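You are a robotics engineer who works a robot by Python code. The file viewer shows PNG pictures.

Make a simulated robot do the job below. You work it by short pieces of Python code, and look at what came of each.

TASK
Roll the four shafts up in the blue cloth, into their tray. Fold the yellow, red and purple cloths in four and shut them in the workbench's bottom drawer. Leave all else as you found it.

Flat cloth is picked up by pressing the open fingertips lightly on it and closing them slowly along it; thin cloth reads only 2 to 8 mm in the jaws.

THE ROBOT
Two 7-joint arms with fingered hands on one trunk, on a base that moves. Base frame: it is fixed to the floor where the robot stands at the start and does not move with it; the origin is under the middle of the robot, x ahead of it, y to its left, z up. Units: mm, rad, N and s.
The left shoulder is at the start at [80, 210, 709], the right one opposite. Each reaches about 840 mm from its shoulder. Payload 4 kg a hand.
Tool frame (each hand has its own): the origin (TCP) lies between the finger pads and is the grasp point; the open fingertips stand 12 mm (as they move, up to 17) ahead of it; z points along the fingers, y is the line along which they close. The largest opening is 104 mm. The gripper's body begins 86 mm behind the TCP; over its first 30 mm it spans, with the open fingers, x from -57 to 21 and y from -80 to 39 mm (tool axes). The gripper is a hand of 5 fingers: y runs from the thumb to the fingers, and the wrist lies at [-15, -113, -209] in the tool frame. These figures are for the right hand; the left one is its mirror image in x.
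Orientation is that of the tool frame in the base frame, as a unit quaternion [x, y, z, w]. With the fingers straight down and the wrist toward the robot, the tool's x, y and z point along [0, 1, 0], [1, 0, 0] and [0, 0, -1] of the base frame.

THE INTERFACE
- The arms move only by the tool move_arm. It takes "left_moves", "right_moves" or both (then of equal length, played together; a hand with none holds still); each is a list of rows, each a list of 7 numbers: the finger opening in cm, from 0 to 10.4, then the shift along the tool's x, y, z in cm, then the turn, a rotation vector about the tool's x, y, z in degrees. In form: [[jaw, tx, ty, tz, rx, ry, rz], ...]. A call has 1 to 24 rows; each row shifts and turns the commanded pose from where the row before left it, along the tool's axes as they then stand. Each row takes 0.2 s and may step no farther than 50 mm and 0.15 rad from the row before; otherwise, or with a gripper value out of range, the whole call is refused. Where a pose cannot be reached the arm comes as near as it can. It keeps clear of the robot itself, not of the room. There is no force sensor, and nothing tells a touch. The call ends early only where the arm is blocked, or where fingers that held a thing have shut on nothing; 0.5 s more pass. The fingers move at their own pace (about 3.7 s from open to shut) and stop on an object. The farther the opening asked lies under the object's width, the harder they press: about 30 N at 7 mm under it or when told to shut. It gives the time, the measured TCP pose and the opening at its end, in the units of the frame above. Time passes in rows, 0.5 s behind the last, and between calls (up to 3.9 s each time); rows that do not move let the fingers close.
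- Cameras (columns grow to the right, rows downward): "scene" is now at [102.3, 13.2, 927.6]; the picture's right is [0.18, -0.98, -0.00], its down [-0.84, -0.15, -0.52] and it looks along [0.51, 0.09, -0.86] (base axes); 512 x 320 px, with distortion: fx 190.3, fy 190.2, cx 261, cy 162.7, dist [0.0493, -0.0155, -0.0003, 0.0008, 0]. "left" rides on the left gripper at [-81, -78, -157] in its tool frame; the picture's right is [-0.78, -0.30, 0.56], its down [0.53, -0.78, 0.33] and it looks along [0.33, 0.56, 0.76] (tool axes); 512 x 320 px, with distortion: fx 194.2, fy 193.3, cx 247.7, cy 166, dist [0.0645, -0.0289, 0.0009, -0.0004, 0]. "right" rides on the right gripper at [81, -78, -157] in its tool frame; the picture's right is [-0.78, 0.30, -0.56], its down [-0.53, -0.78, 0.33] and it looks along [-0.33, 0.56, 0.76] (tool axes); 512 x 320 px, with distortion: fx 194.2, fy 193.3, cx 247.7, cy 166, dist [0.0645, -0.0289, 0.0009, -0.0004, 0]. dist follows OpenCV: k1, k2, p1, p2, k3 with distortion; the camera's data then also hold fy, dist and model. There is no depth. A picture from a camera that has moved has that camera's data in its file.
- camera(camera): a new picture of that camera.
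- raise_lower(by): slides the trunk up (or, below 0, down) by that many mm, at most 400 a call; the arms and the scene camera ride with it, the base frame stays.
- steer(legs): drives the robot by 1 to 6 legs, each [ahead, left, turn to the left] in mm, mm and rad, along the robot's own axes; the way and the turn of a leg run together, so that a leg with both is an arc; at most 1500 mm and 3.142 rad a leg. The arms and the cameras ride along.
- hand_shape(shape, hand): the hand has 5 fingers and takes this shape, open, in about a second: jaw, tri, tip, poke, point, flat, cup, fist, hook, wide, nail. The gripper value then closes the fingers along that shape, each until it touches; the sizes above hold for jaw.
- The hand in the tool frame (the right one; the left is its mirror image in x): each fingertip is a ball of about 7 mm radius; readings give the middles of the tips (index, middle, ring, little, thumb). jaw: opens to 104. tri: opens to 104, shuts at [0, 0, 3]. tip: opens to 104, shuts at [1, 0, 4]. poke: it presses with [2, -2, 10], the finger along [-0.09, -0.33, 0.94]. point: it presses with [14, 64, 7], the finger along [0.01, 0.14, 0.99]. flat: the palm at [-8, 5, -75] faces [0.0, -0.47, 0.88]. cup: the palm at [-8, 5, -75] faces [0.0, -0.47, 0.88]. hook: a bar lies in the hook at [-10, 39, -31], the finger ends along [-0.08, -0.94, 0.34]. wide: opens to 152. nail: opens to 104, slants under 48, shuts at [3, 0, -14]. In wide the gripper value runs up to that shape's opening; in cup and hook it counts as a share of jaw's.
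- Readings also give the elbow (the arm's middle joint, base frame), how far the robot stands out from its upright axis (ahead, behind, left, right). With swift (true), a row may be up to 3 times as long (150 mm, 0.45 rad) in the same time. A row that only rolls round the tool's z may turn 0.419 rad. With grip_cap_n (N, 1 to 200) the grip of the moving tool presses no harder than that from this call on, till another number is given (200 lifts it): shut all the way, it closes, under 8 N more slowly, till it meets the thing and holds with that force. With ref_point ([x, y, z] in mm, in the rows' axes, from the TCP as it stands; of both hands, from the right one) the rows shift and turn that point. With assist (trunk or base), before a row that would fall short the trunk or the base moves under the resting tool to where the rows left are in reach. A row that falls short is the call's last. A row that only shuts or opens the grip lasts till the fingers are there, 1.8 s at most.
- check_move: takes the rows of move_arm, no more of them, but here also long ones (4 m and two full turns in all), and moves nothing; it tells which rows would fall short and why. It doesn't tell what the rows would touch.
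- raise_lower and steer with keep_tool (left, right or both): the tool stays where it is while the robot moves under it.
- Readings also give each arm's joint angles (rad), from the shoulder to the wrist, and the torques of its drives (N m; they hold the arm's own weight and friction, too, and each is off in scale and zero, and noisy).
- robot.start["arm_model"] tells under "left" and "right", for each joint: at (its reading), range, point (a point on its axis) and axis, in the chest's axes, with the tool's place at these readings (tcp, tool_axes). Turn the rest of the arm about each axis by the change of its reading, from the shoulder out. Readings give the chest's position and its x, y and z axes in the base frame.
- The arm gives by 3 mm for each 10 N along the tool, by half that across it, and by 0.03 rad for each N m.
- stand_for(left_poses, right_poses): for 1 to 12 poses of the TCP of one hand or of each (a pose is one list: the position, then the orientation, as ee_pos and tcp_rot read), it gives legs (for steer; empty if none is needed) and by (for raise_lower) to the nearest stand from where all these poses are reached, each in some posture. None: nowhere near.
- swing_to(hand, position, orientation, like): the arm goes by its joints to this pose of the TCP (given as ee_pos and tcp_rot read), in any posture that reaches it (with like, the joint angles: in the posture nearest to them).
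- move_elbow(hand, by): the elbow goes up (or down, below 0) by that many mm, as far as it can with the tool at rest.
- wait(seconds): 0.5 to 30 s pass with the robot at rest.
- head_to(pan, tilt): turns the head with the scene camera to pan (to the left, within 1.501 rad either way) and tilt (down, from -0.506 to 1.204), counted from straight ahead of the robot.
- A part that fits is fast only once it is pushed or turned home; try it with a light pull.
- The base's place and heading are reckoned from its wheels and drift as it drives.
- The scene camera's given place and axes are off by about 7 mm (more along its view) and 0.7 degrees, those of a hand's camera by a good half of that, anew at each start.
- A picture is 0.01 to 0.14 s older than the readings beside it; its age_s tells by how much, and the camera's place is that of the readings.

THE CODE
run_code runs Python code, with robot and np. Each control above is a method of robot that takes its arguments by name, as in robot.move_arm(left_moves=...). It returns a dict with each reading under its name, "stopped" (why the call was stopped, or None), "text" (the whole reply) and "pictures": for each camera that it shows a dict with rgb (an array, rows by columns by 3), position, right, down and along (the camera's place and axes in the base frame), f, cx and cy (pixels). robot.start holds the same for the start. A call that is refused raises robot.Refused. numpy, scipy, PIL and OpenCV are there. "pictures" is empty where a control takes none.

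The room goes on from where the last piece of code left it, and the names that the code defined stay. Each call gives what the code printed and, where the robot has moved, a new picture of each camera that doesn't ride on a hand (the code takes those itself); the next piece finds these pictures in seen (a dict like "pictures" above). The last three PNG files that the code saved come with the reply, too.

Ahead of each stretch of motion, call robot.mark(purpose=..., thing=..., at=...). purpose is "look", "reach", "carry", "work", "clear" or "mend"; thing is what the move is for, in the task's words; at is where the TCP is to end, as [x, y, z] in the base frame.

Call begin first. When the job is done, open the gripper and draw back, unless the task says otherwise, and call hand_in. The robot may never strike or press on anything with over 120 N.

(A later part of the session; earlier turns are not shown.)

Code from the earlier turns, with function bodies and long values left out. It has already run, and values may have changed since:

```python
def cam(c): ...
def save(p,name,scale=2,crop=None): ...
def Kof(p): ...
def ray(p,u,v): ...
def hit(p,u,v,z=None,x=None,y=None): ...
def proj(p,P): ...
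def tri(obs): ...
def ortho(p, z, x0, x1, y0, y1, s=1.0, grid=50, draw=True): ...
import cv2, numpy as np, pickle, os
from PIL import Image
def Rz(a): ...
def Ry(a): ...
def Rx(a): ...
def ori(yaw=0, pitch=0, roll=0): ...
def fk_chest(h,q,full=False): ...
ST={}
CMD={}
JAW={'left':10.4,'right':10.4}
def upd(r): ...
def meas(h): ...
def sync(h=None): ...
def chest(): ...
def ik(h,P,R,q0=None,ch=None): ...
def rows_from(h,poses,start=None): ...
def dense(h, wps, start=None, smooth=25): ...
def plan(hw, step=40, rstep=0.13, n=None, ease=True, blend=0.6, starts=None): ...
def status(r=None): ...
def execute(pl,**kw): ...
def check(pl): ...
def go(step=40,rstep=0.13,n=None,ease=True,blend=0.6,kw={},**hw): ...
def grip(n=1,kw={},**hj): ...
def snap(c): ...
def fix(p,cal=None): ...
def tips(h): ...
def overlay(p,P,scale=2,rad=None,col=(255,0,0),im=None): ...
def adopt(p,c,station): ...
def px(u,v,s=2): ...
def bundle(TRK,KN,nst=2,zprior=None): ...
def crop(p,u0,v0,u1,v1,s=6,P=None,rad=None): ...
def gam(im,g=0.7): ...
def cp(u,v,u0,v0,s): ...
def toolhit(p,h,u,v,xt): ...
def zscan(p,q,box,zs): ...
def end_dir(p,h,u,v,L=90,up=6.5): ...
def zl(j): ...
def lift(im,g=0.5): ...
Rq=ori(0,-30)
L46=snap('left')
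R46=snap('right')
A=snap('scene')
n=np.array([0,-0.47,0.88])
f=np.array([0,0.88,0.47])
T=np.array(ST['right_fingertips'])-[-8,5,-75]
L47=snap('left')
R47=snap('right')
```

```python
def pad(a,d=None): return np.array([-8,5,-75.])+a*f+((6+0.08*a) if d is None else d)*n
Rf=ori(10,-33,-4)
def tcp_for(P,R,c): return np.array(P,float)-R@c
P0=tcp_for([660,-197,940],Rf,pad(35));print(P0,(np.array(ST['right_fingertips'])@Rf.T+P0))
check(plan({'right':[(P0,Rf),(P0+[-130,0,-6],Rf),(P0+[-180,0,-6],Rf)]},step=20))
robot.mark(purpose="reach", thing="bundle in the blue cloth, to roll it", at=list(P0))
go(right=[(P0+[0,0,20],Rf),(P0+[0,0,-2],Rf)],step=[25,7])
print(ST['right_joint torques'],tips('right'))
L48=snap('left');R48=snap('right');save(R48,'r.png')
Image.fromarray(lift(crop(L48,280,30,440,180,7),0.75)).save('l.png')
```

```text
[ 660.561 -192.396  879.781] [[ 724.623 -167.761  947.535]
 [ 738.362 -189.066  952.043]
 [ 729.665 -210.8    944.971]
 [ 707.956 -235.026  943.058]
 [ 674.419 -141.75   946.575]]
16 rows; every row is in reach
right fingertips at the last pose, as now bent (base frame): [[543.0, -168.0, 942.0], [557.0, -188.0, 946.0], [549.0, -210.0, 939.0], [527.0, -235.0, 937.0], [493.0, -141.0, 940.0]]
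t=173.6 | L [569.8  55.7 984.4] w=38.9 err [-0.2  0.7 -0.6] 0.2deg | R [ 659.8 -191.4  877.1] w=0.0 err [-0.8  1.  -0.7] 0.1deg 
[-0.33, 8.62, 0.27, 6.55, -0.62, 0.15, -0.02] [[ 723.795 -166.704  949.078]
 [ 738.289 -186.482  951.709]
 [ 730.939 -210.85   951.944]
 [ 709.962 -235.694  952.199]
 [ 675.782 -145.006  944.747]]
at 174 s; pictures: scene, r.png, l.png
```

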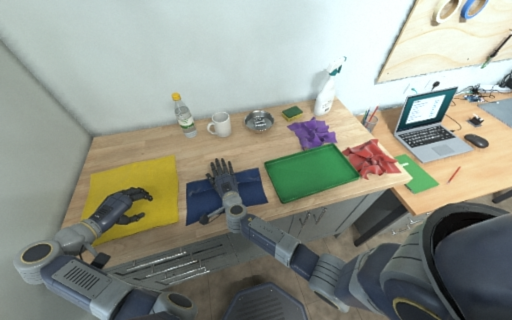

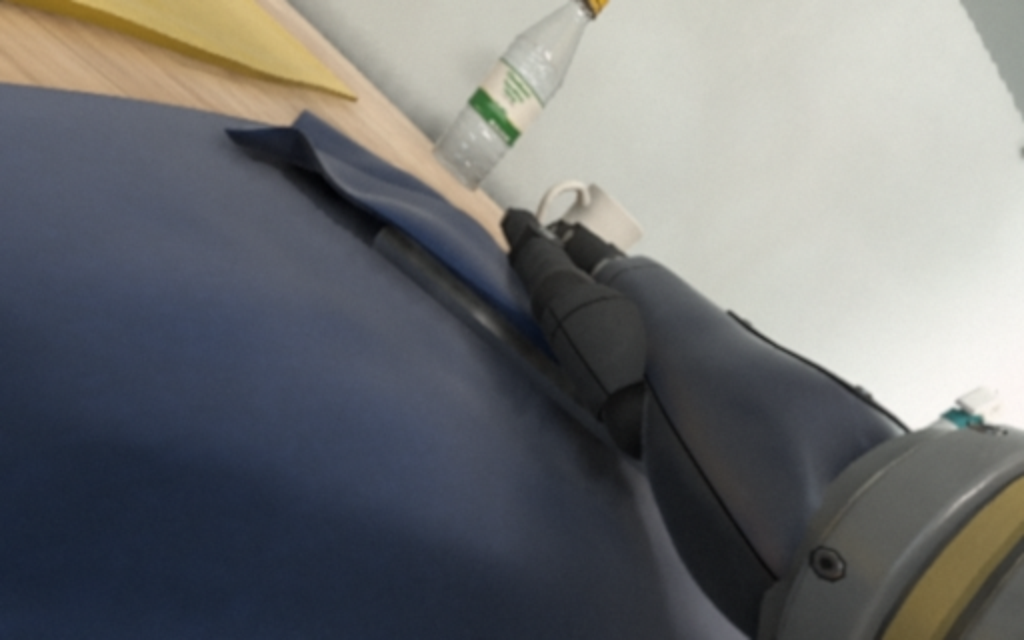

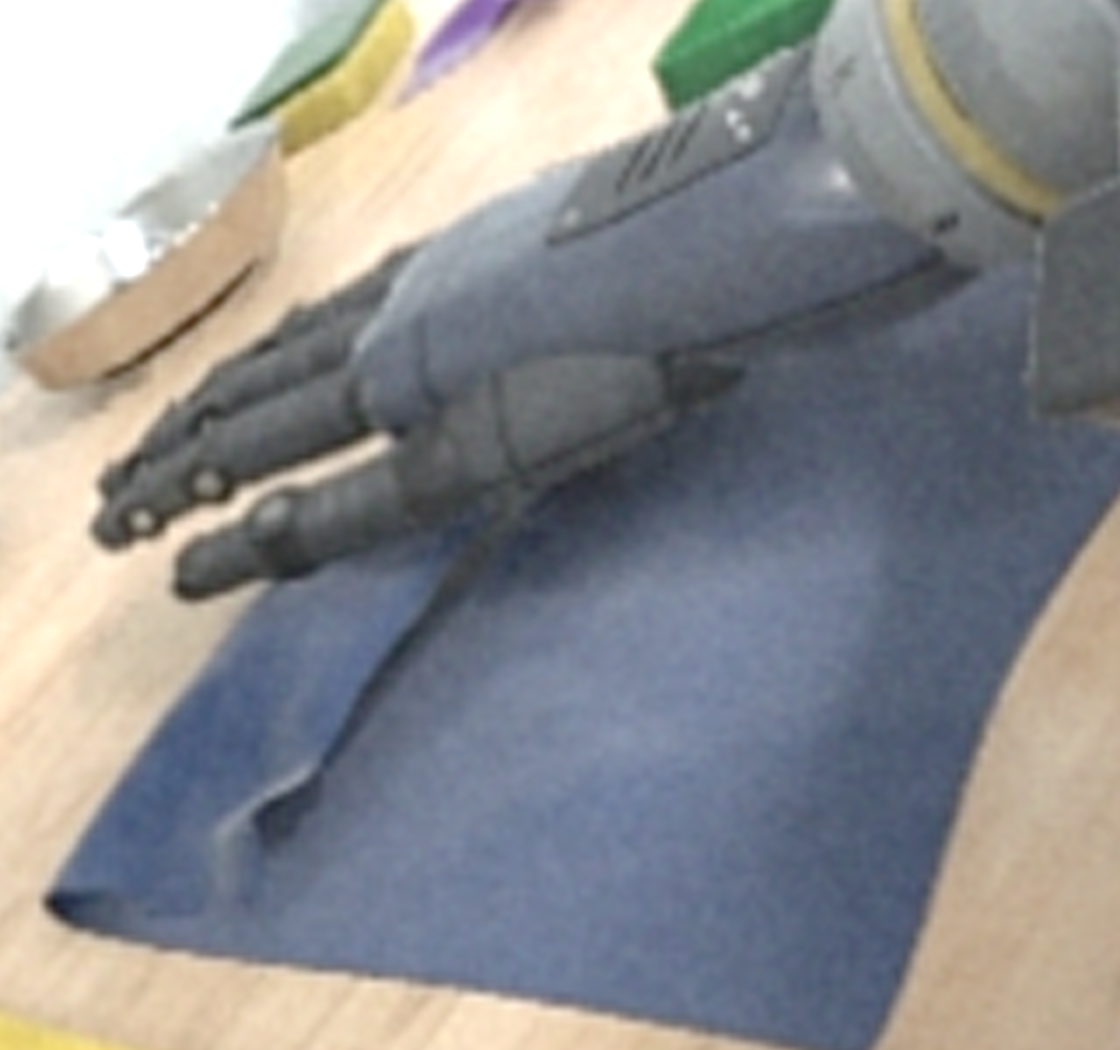

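```python
T=np.array(ST['right_fingertips'])-[-8,5,-75];print('along',T@f,'below palm',T@n,'side',T[:,0])
def pad(a): return np.array([-8,5,-75.])+a*f+(-1+(a-40)*0.088)*n
Rf=ori(8,-25,2)
P0=tcp_for([664,-197,935],Rf,pad(60))
robot.mark(purpose="reach", thing="bundle in the blue cloth, to roll it", at=list(P0))
go(right=[(P0+[0,0,8],Rf),(P0,Rf)],step=[10,4],rstep=0.07)
print(ST['right_joint torques'],tips('right'))
L49=snap('left');R49=snap('right');save(R49,'r.png')
Image.fromarray(lift(crop(L49,280,30,440,180,7),0.75)).save('l.png')
```

```text
along [103.598 115.282 104.619  80.487  59.067] below palm [1.899 1.54  1.693 0.557 0.687] side [ 19.5  -2.2 -25.3 -47.   47.8]
t=176.1 | L [569.9  55.6 984.4] w=38.9 err [-0.1  0.6 -0.6] 0.2deg | R [ 629.4 -190.5  870.1] w=0.0 err [-0.9  1.5  0.9] 0.3deg 
[0.45, 7.12, 0.24, 6.88, -0.6, 0.68, -0.02] [[ 703.47  -168.837  932.793]
 [ 718.46  -188.398  931.865]
 [ 711.563 -212.898  931.648]
 [ 691.216 -238.192  933.522]
 [ 655.082 -148.037  937.34 ]]
at 176 s; pictures: scene, r.png, l.png
```

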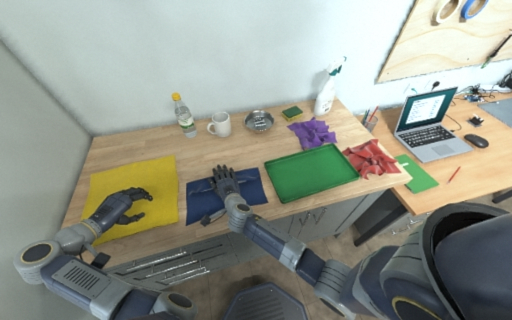

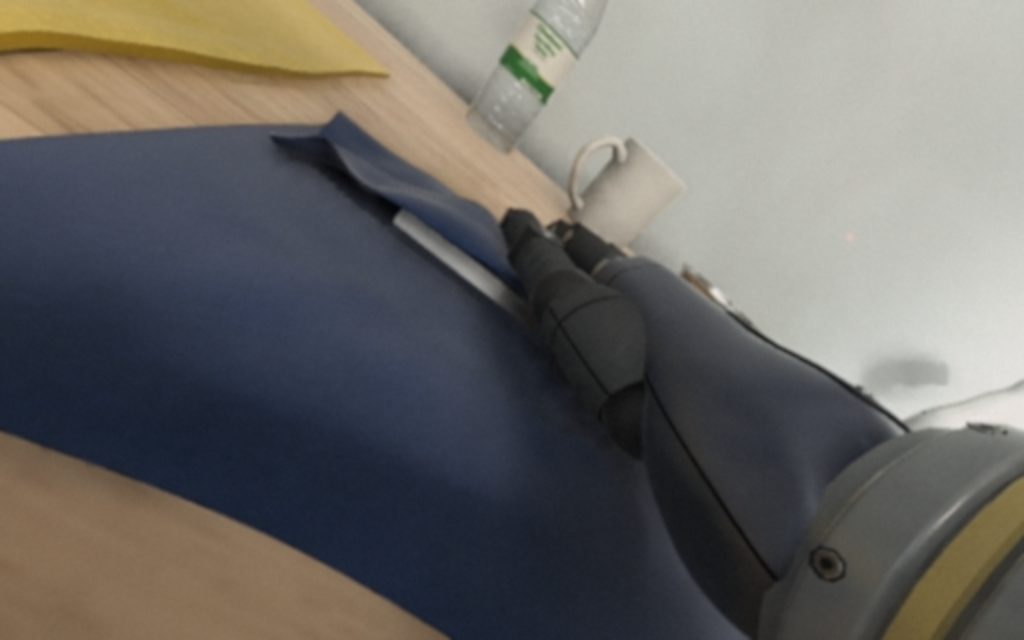

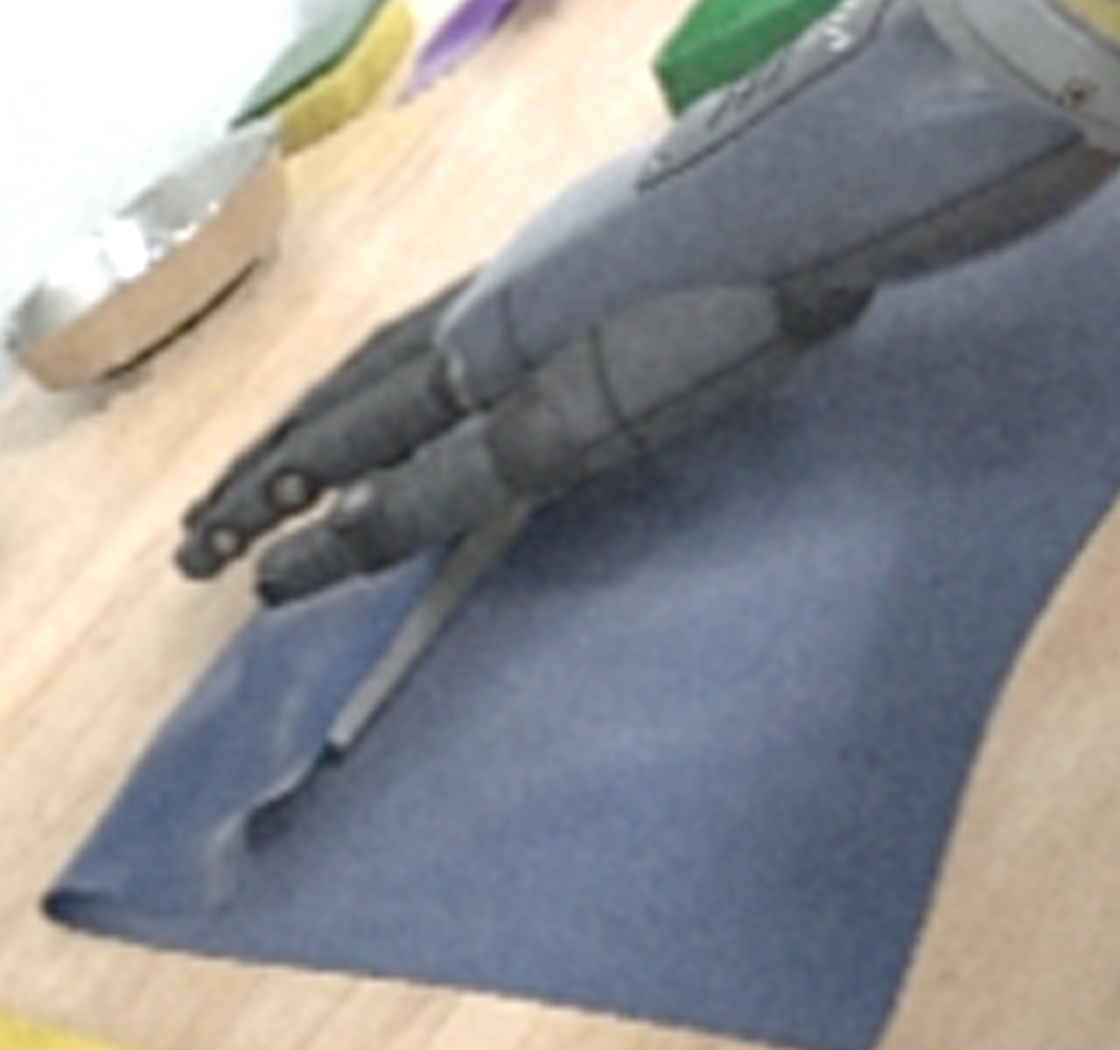

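```python
print('near shaft left end now',tri([(R49,)+px(402,208),(L49,)+cp(330,742,280,30,7)]))
print('flap corner',tri([(R49,)+px(272,138),(L49,)+cp(225,900,280,30,7)]))
print('fold end',tri([(R49,)+px(338,113),(L49,)+cp(48,897,280,30,7)]))
A=snap('scene')
Image.fromarray(lift(crop(R49,125,45,285,175,7),0.55)).save('z.png')
Image.fromarray(lift(ortho(A,920,500,730,-380,-20,3,grid=20),0.6)).save('o.png')
Image.fromarray(np.hstack([lift(crop(k,300,100,370,165,8),0.75) for k in(L47,L49)])).save('l.png')
```

```text
near shaft left end now (array([ 625.623, -106.488,  921.457]), array([0.9, 0.9]))
flap corner (array([621.423, -60.52 , 916.405]), array([2., 2.]))
fold end (array([673.266, -53.481, 920.305]), array([0.9, 0.9]))
at 176 s; pictures: z.png, o.png, l.png
```

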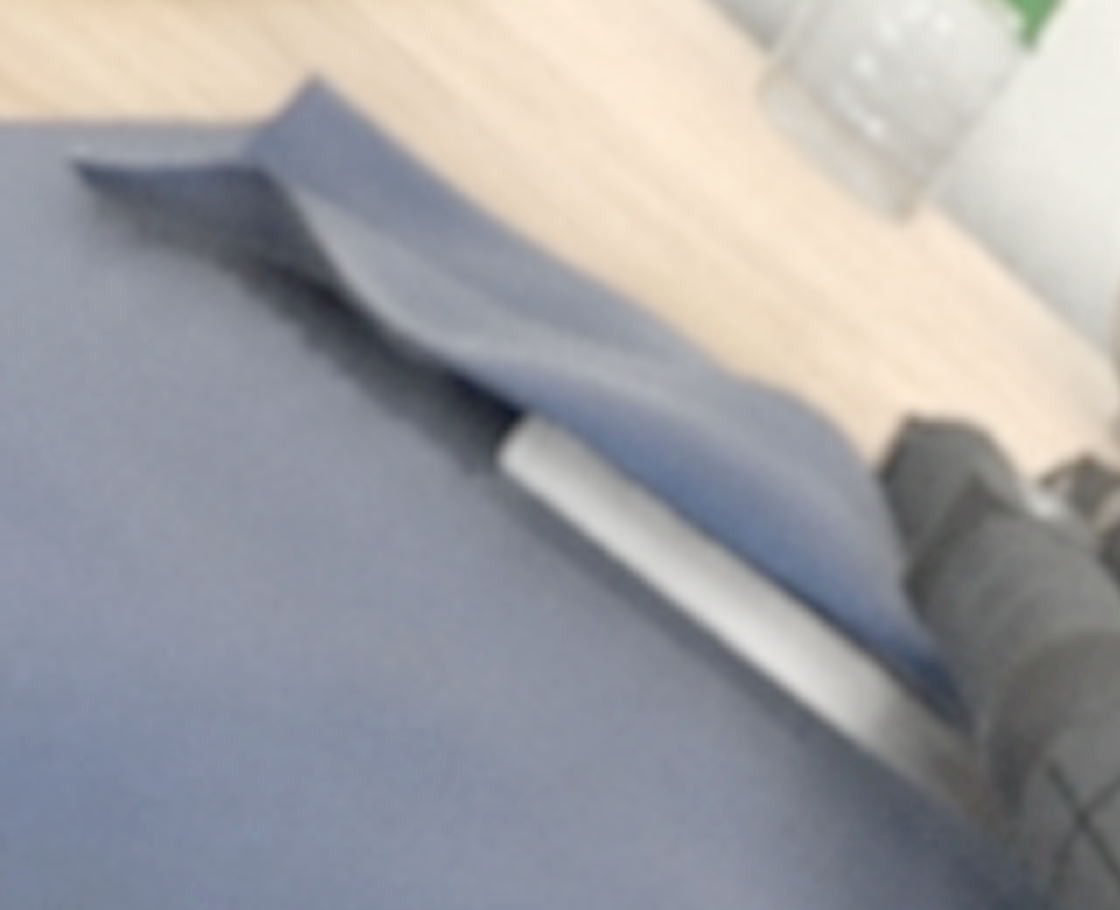

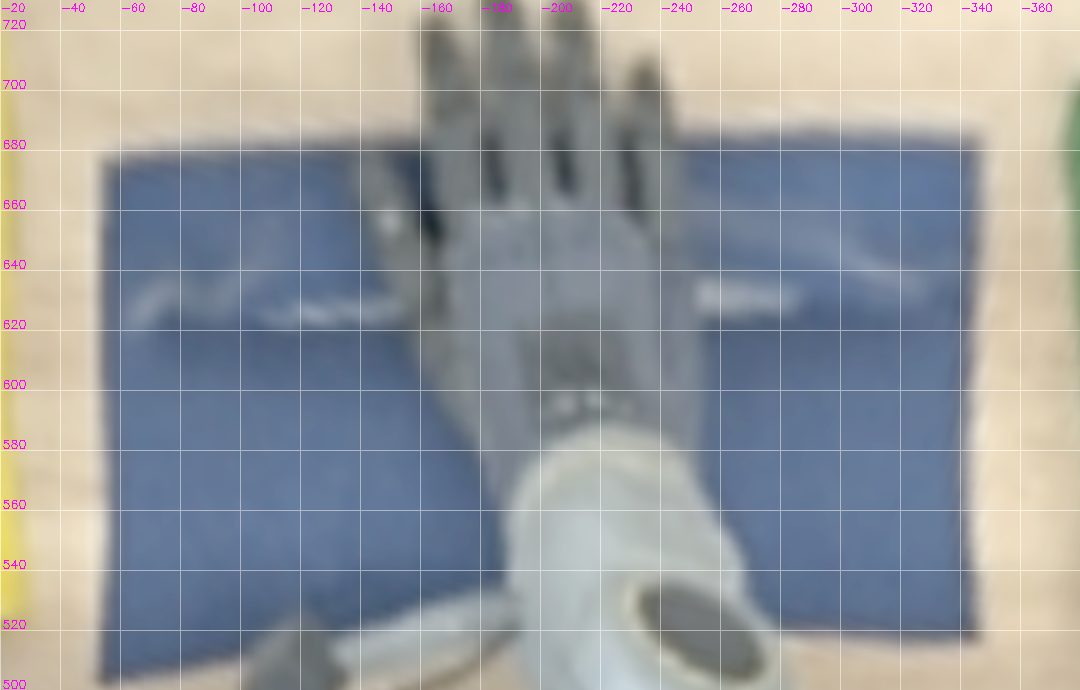

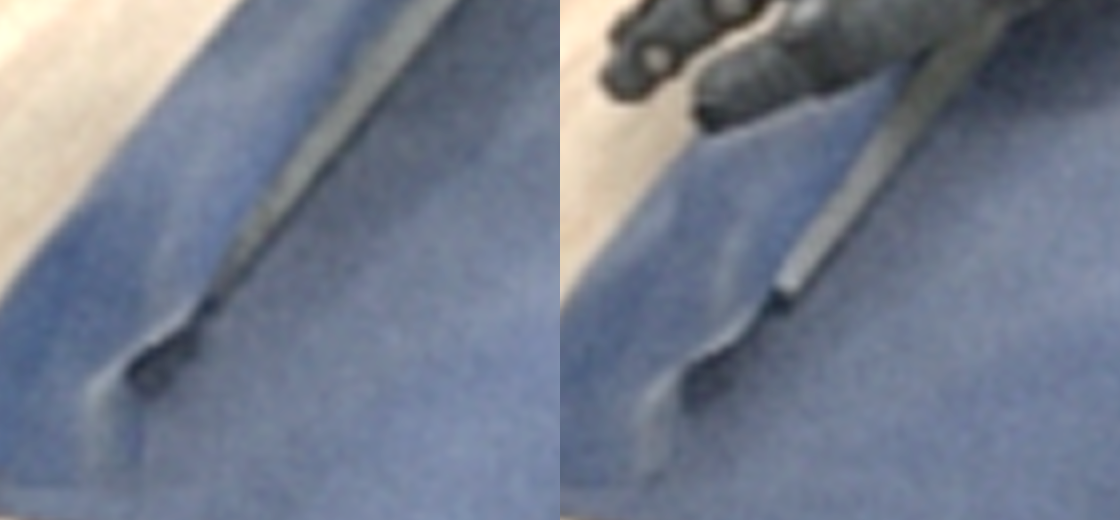

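```python
Rf=ori(8,-27,1)
P1=tcp_for([662,-197,927],Rf,pad(60));print(P1)
robot.mark(purpose="work", thing="roll the shafts up in the blue cloth", at=list(P1+[-40,0,0]))
go(right=[(P1,Rf)],n=3,ease=False)
print(ST['right_joint torques'],tips('right')[:,2])
go(right=[(P1+[-36,0,1],Rf)],step=6)
print(ST['right_joint torques'],tips('right')[:,2])
L50=snap('left');R50=snap('right');A=snap('scene')
Image.fromarray(lift(crop(R50,60,20,330,240,4),0.55)).save('r.png')
Image.fromarray(lift(crop(L50,280,30,440,180,7),0.75)).save('l.png')
Image.fromarray(lift(ortho(A,920,480,730,-380,-20,3,grid=20),0.6)).save('o.png')
```

```text
[ 630.764 -192.499  859.949]
t=177.2 | L [569.5  55.6 984.5] w=38.9 err [-0.5  0.6 -0.5] 0.1deg | R [ 630.3 -190.4  862.8] w=0.0 err [-0.5  2.1  2.9] 0.5deg 
[-0.2, 6.29, 0.09, 4.78, -0.54, 0.17, -0.06] [928.576 928.384 927.967 929.056 932.504]
t=179.4 | L [569.7  55.5 984.6] w=38.9 err [-0.3  0.5 -0.4] 0.1deg | R [ 594.8 -191.3  863.2] w=0.0 err [0.  1.2 2.3] 0.3deg 
[-0.78, 4.47, -0.42, 5.32, -0.45, 0.15, -0.02] [928.863 928.666 928.279 929.415 931.106]
at 180 s; pictures: scene, r.png, l.png, o.png
```

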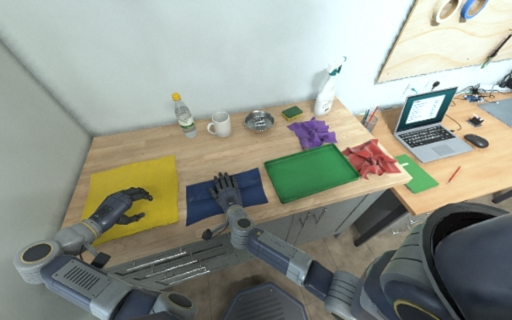

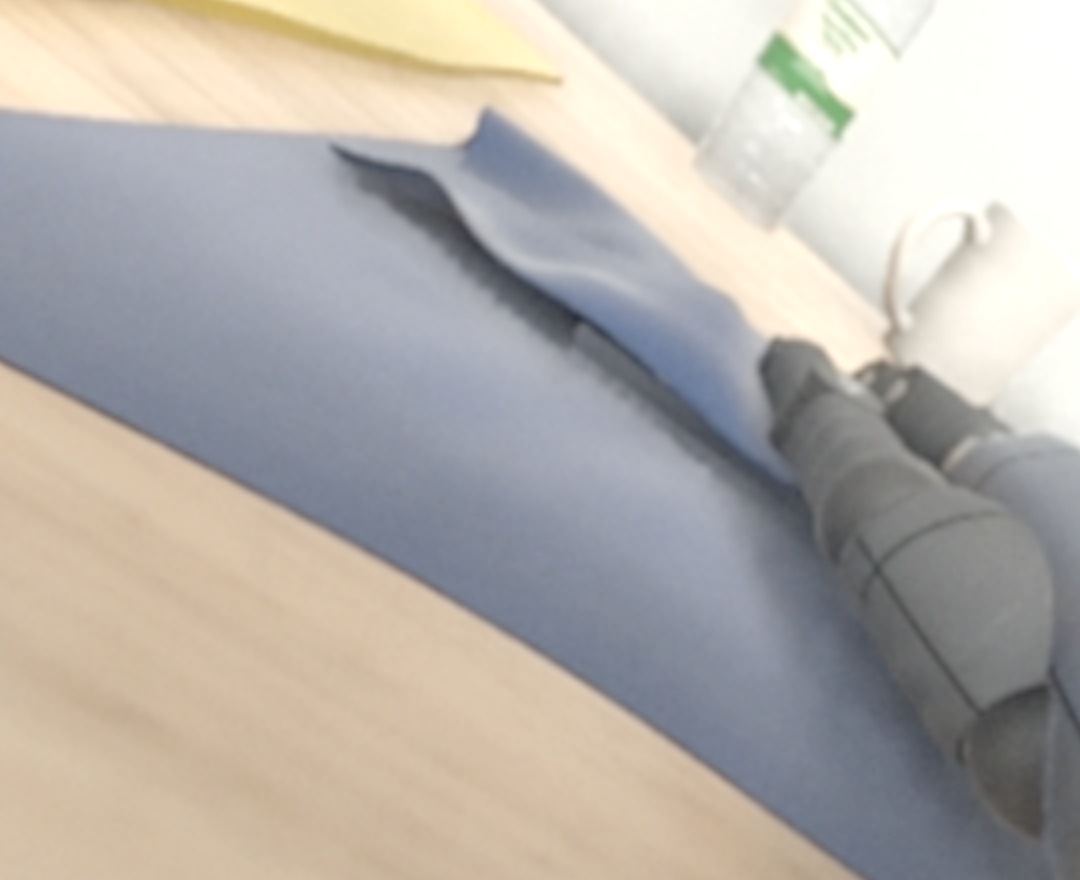

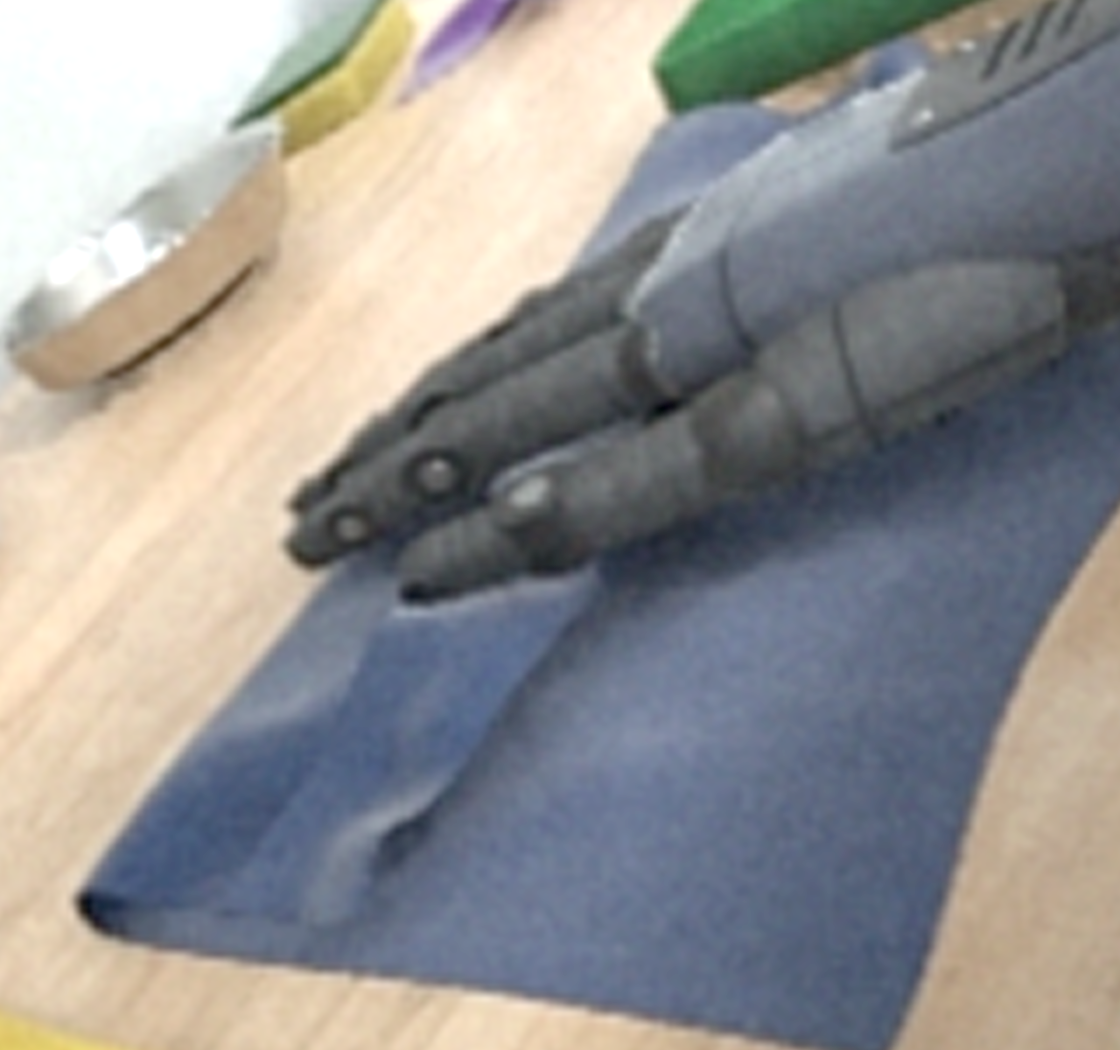

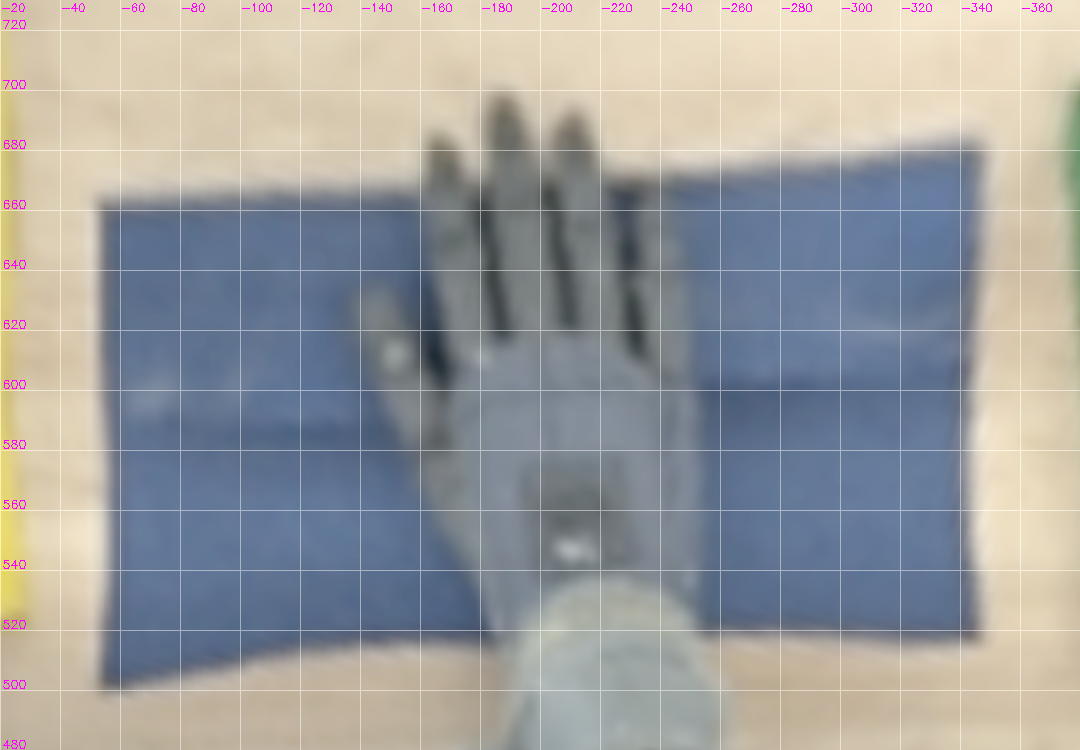

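```python
Rf2=ori(8,-27,-0.5)
P2=tcp_for([662-62,-197,927.5],Rf2,pad(60))
go(right=[(P2,Rf2)],step=6)
print(ST['right_joint torques'],tips('right'))
L51=snap('left');R51=snap('right');A=snap('scene')
Image.fromarray(lift(crop(R51,60,20,330,240,4),0.55)).save('r.png')
Image.fromarray(lift(crop(L51,280,30,440,180,7),0.75)).save('l.png')
Image.fromarray(lift(ortho(A,920,480,730,-380,-20,3,grid=20),0.6)).save('o.png')
```

```text
t=181.2 | L [569.7  55.5 984.6] w=38.9 err [-0.3  0.5 -0.4] 0.1deg | R [ 569.  -192.3  863.4] w=96.1 err [-0.   1.4  3.1] 0.5deg 
[-0.58, 3.64, -0.39, 4.7, -0.27, 0.25, 0.01] [[ 640.292 -170.28   929.117]
 [ 655.924 -190.121  931.601]
 [ 648.382 -214.564  932.193]
 [ 625.774 -239.477  930.377]
 [ 591.872 -146.509  930.321]]
at 181 s; pictures: scene, r.png, l.png, o.png
```

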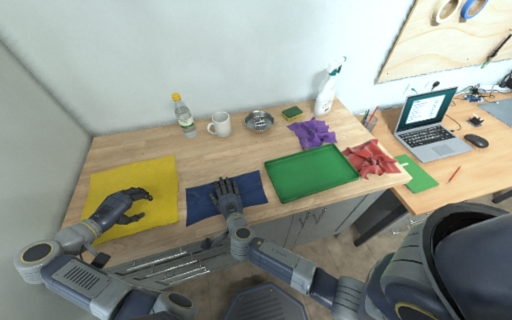

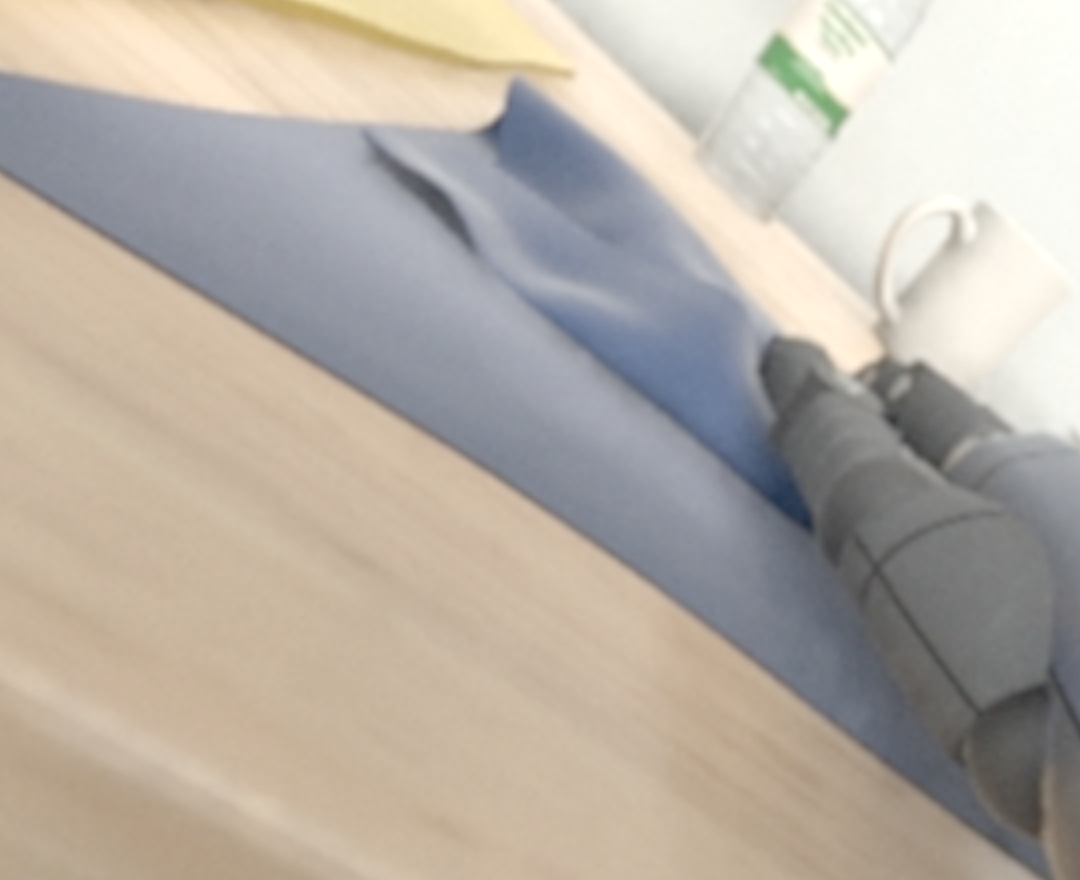

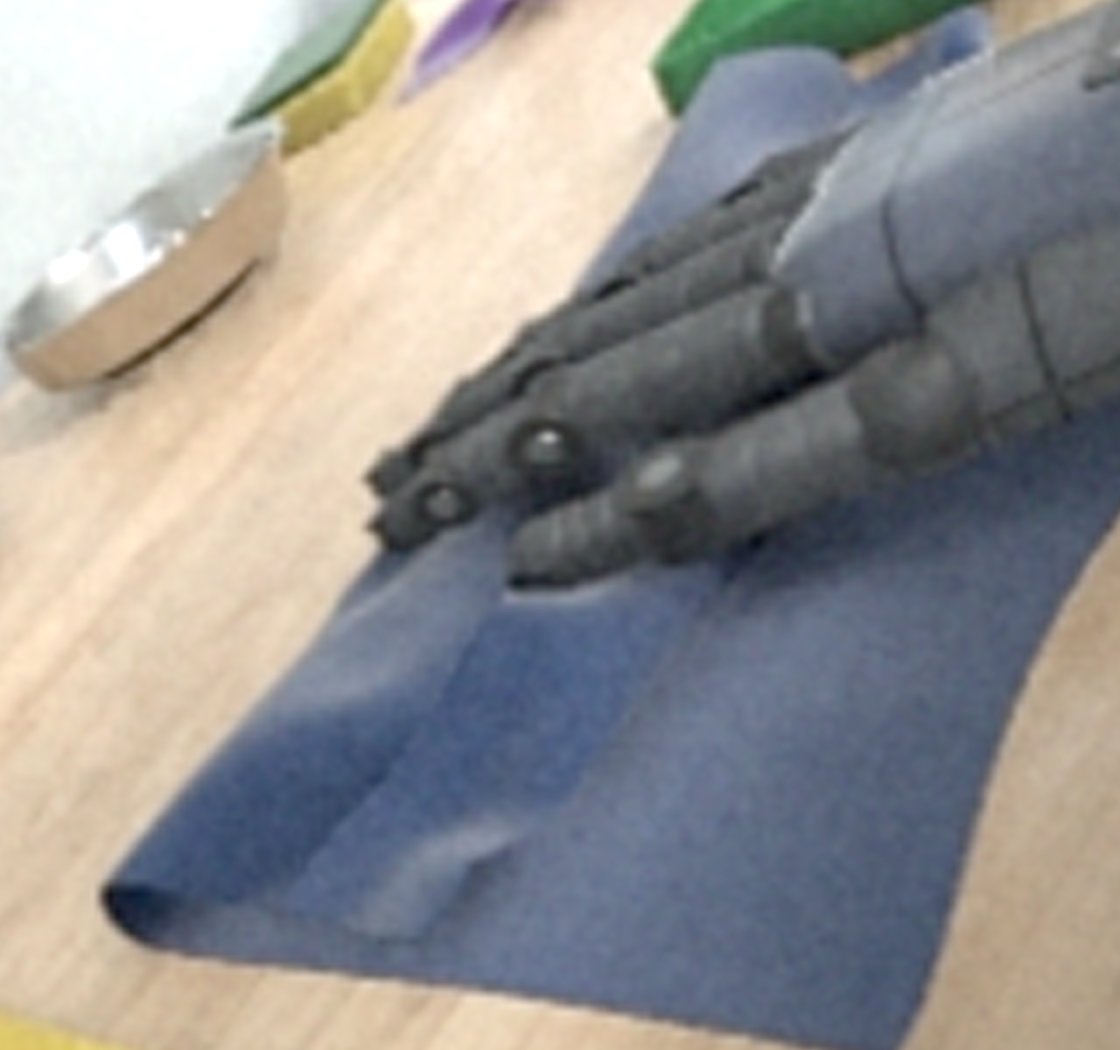

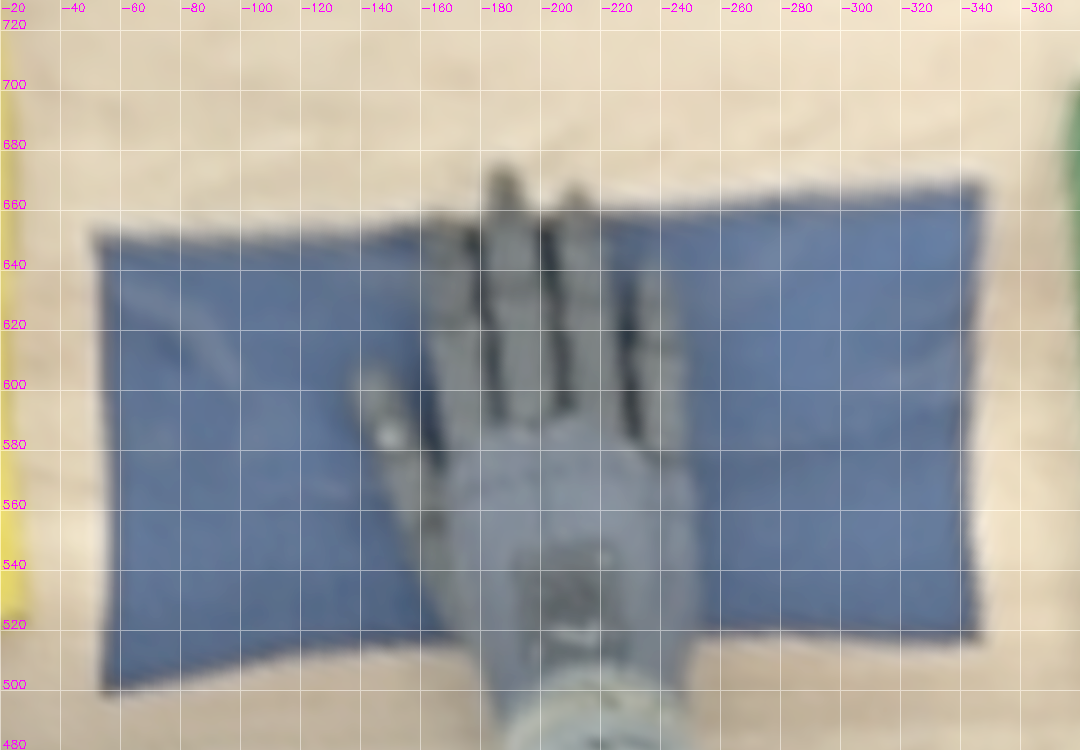

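```python
robot.mark(purpose="mend", thing="hem of the blue cloth", at=[575,-322,950])
P=CMD['right'][0]
go(right=[(P+[0,0,25],Rf2),(P+[5,-50,70],ori(5,-15)),([572,-320,965],ori(0,6))],left=[([570,40,985],ori(-30,-25),4.2),([570,-10,975],ori(-15,-10),4.6),([565,-72,960],ori(0,6),5)],step=[12,35,35])
upd(robot.hand_shape(shape='jaw',hand='right'));JAW['right']=10.4
L52=snap('left');R52=snap('right');A=snap('scene')
Image.fromarray(lift(ortho(L52,914,490,690,-200,-30,5,grid=20),0.7)).save('l.png')
Image.fromarray(lift(ortho(R52,914,490,690,-370,-200,5,grid=20),0.55)).save('r.png')
Image.fromarray(np.vstack([lift(L52['rgb'],0.7),lift(R52['rgb'],0.55)])).resize((1024,1280),Image.BICUBIC).save('z.png')
```

```text
t=184.4 | L [564.7 -72.2 960.3] w=49.0 err [-0.3 -0.2  0.3] 0.3deg | R [ 571.1 -318.7  965.1] w=0.0 err [-0.9  1.3  0.1] 0.2deg
at 185 s; pictures: scene, l.png, r.png, z.png
```

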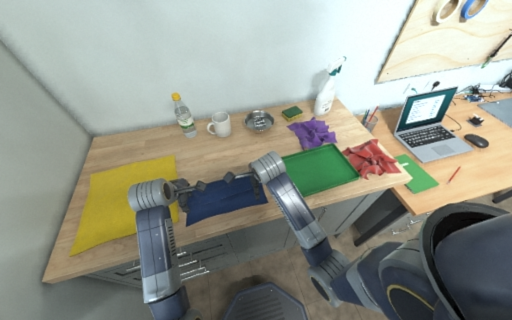

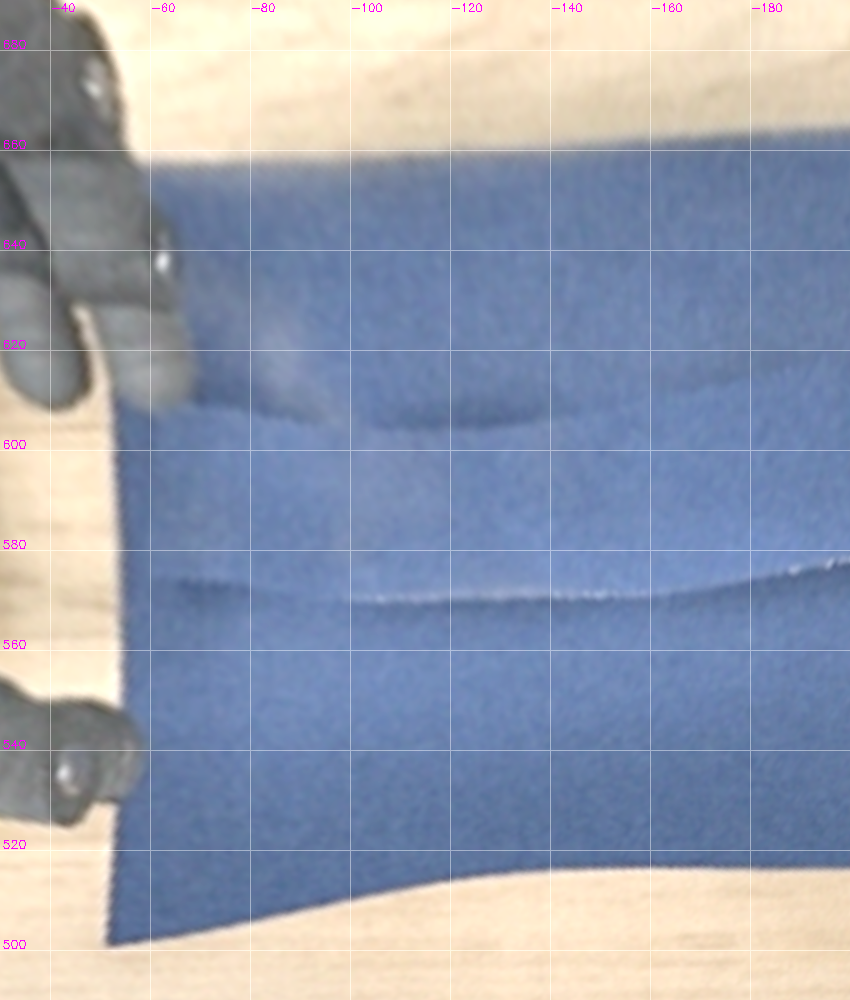

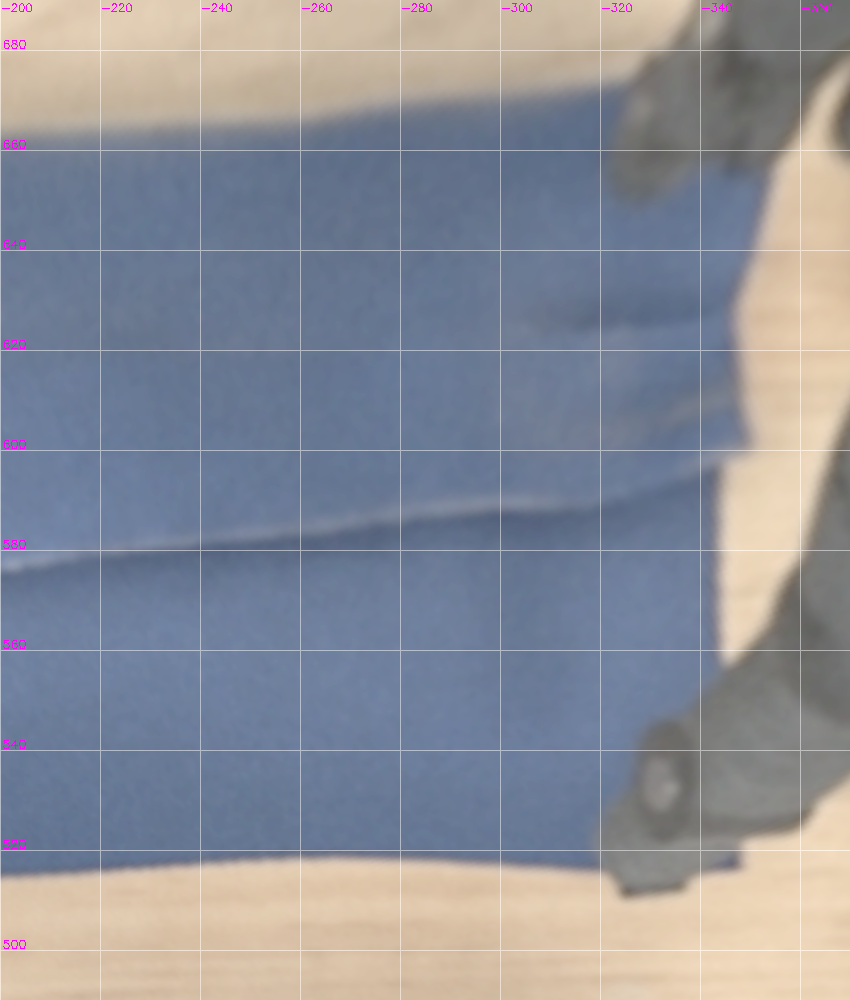

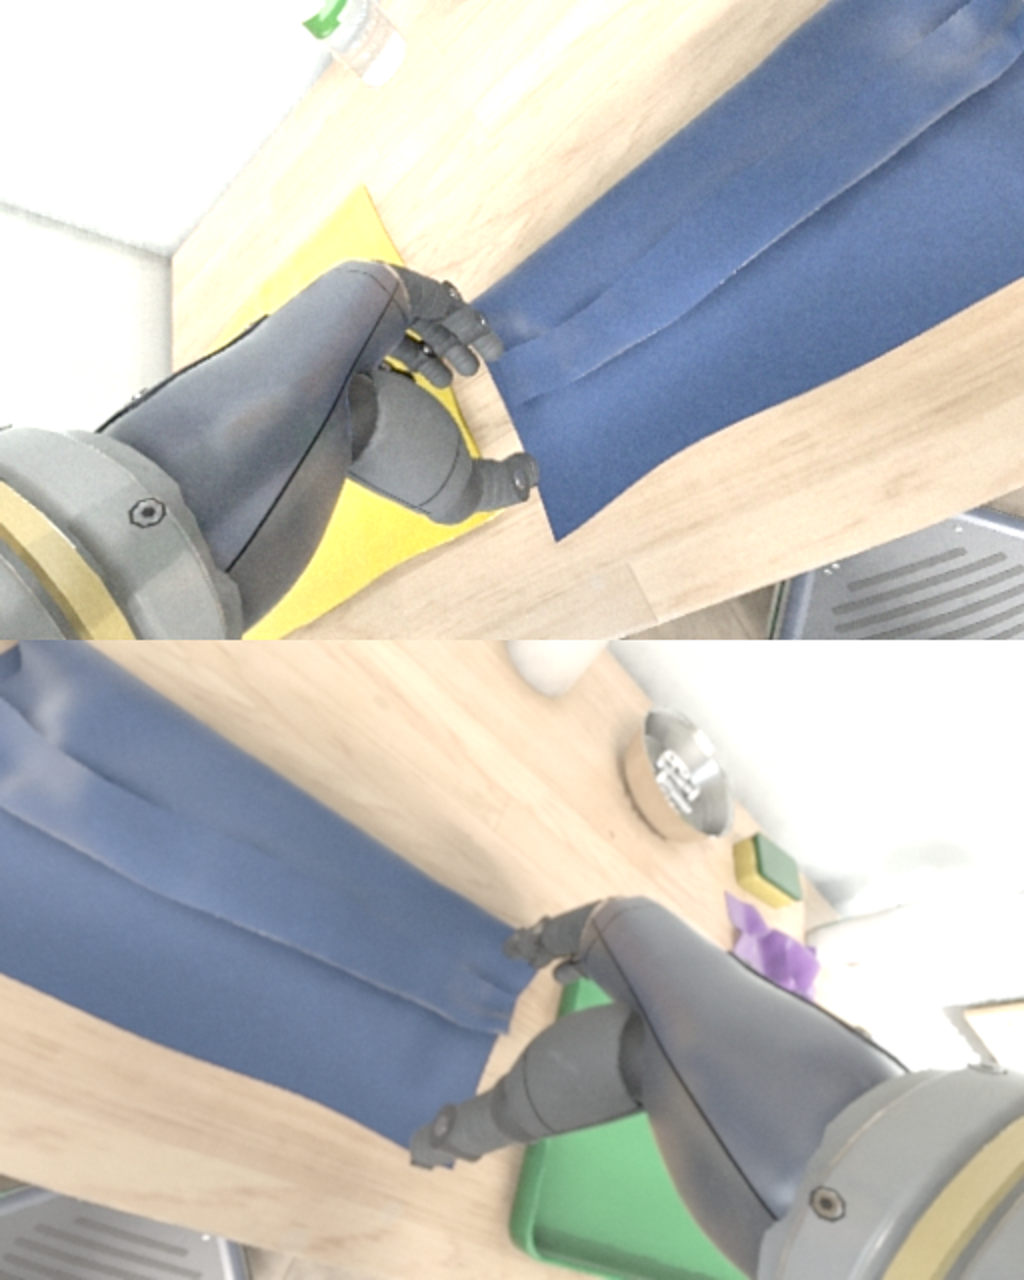

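```python
Rs=ori(0,6)
robot.mark(purpose="mend", thing="hem of the blue cloth, stroked flat", at=[533,-322,925])
pl=plan({'left':[([572,-74,935],Rs,5),([572,-74,925],Rs,5)],'right':[([587,-322,935],Rs,5),([587,-322,923.5],Rs,5)]},step=[7,4])
pl['right']=[(P,R,5.0) for P,R,j in pl['right']]
execute(pl)
for h in('left','right'): print(tips(h)[:2],ST[h+'_joint torques'])
L53=snap('left');R53=snap('right')
go(left=[([508,-73,924.3],Rs)],right=[([531,-323,923],Rs)],step=6)
for h in('left','right'): print(tips(h)[:2],ST[h+'_joint torques'])
L54=snap('left');R54=snap('right')
Image.fromarray(np.hstack([lift(ortho(L53,914,490,690,-200,-30,3,grid=20),0.7),lift(ortho(R53,914,490,690,-370,-200,3,grid=20),0.55)])).save('o.png')
Image.fromarray(np.hstack([lift(ortho(L54,914,470,690,-200,-30,3,grid=20),0.7),lift(ortho(R54,914,470,690,-370,-200,3,grid=20),0.55)])).save('o2.png')
Image.fromarray(np.vstack([lift(L54['rgb'],0.7),lift(R54['rgb'],0.55)])).resize((1024,1280),Image.BICUBIC).save('z.png')
```

```text
t=187.6 | L [572.  -74.5 926.6] w=49.0 err [ 0.  -0.5  1.6] 0.2deg | R [ 587.2 -320.6  925.8] w=50.0 err [0.2 1.4 2.3] 0.5deg 
[[603.794 -80.871 919.056]
 [603.228 -63.473 918.663]] [-0.75, 5.71, -0.82, 6.19, -0.05, 0.22, 0.12]
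[[ 618.524 -314.874  918.605]
 [ 618.674 -331.572  919.421]] [0.02, 5.95, 0.09, 4.47, -0.21, 0.33, -0.04]
t=190.6 | L [508.4 -73.4 926.7] w=49.3 err [ 0.4 -0.4  2.4] 0.5deg | R [ 531.8 -321.1  926.1] w=50.8 err [0.8 1.9 3.1] 0.7deg 
[[540.257 -79.771 919.426]
 [539.694 -62.373 919.028]] [-0.67, 0.93, 0.18, 4.78, -0.03, -0.25, 0.04]
[[ 565.669 -314.952  918.911]
 [ 563.584 -332.355  918.907]] [-0.27, 2.39, -0.15, 3.4, -0.05, -0.42, -0.09]
at 191 s; pictures: scene, o.png, o2.png, z.png
```

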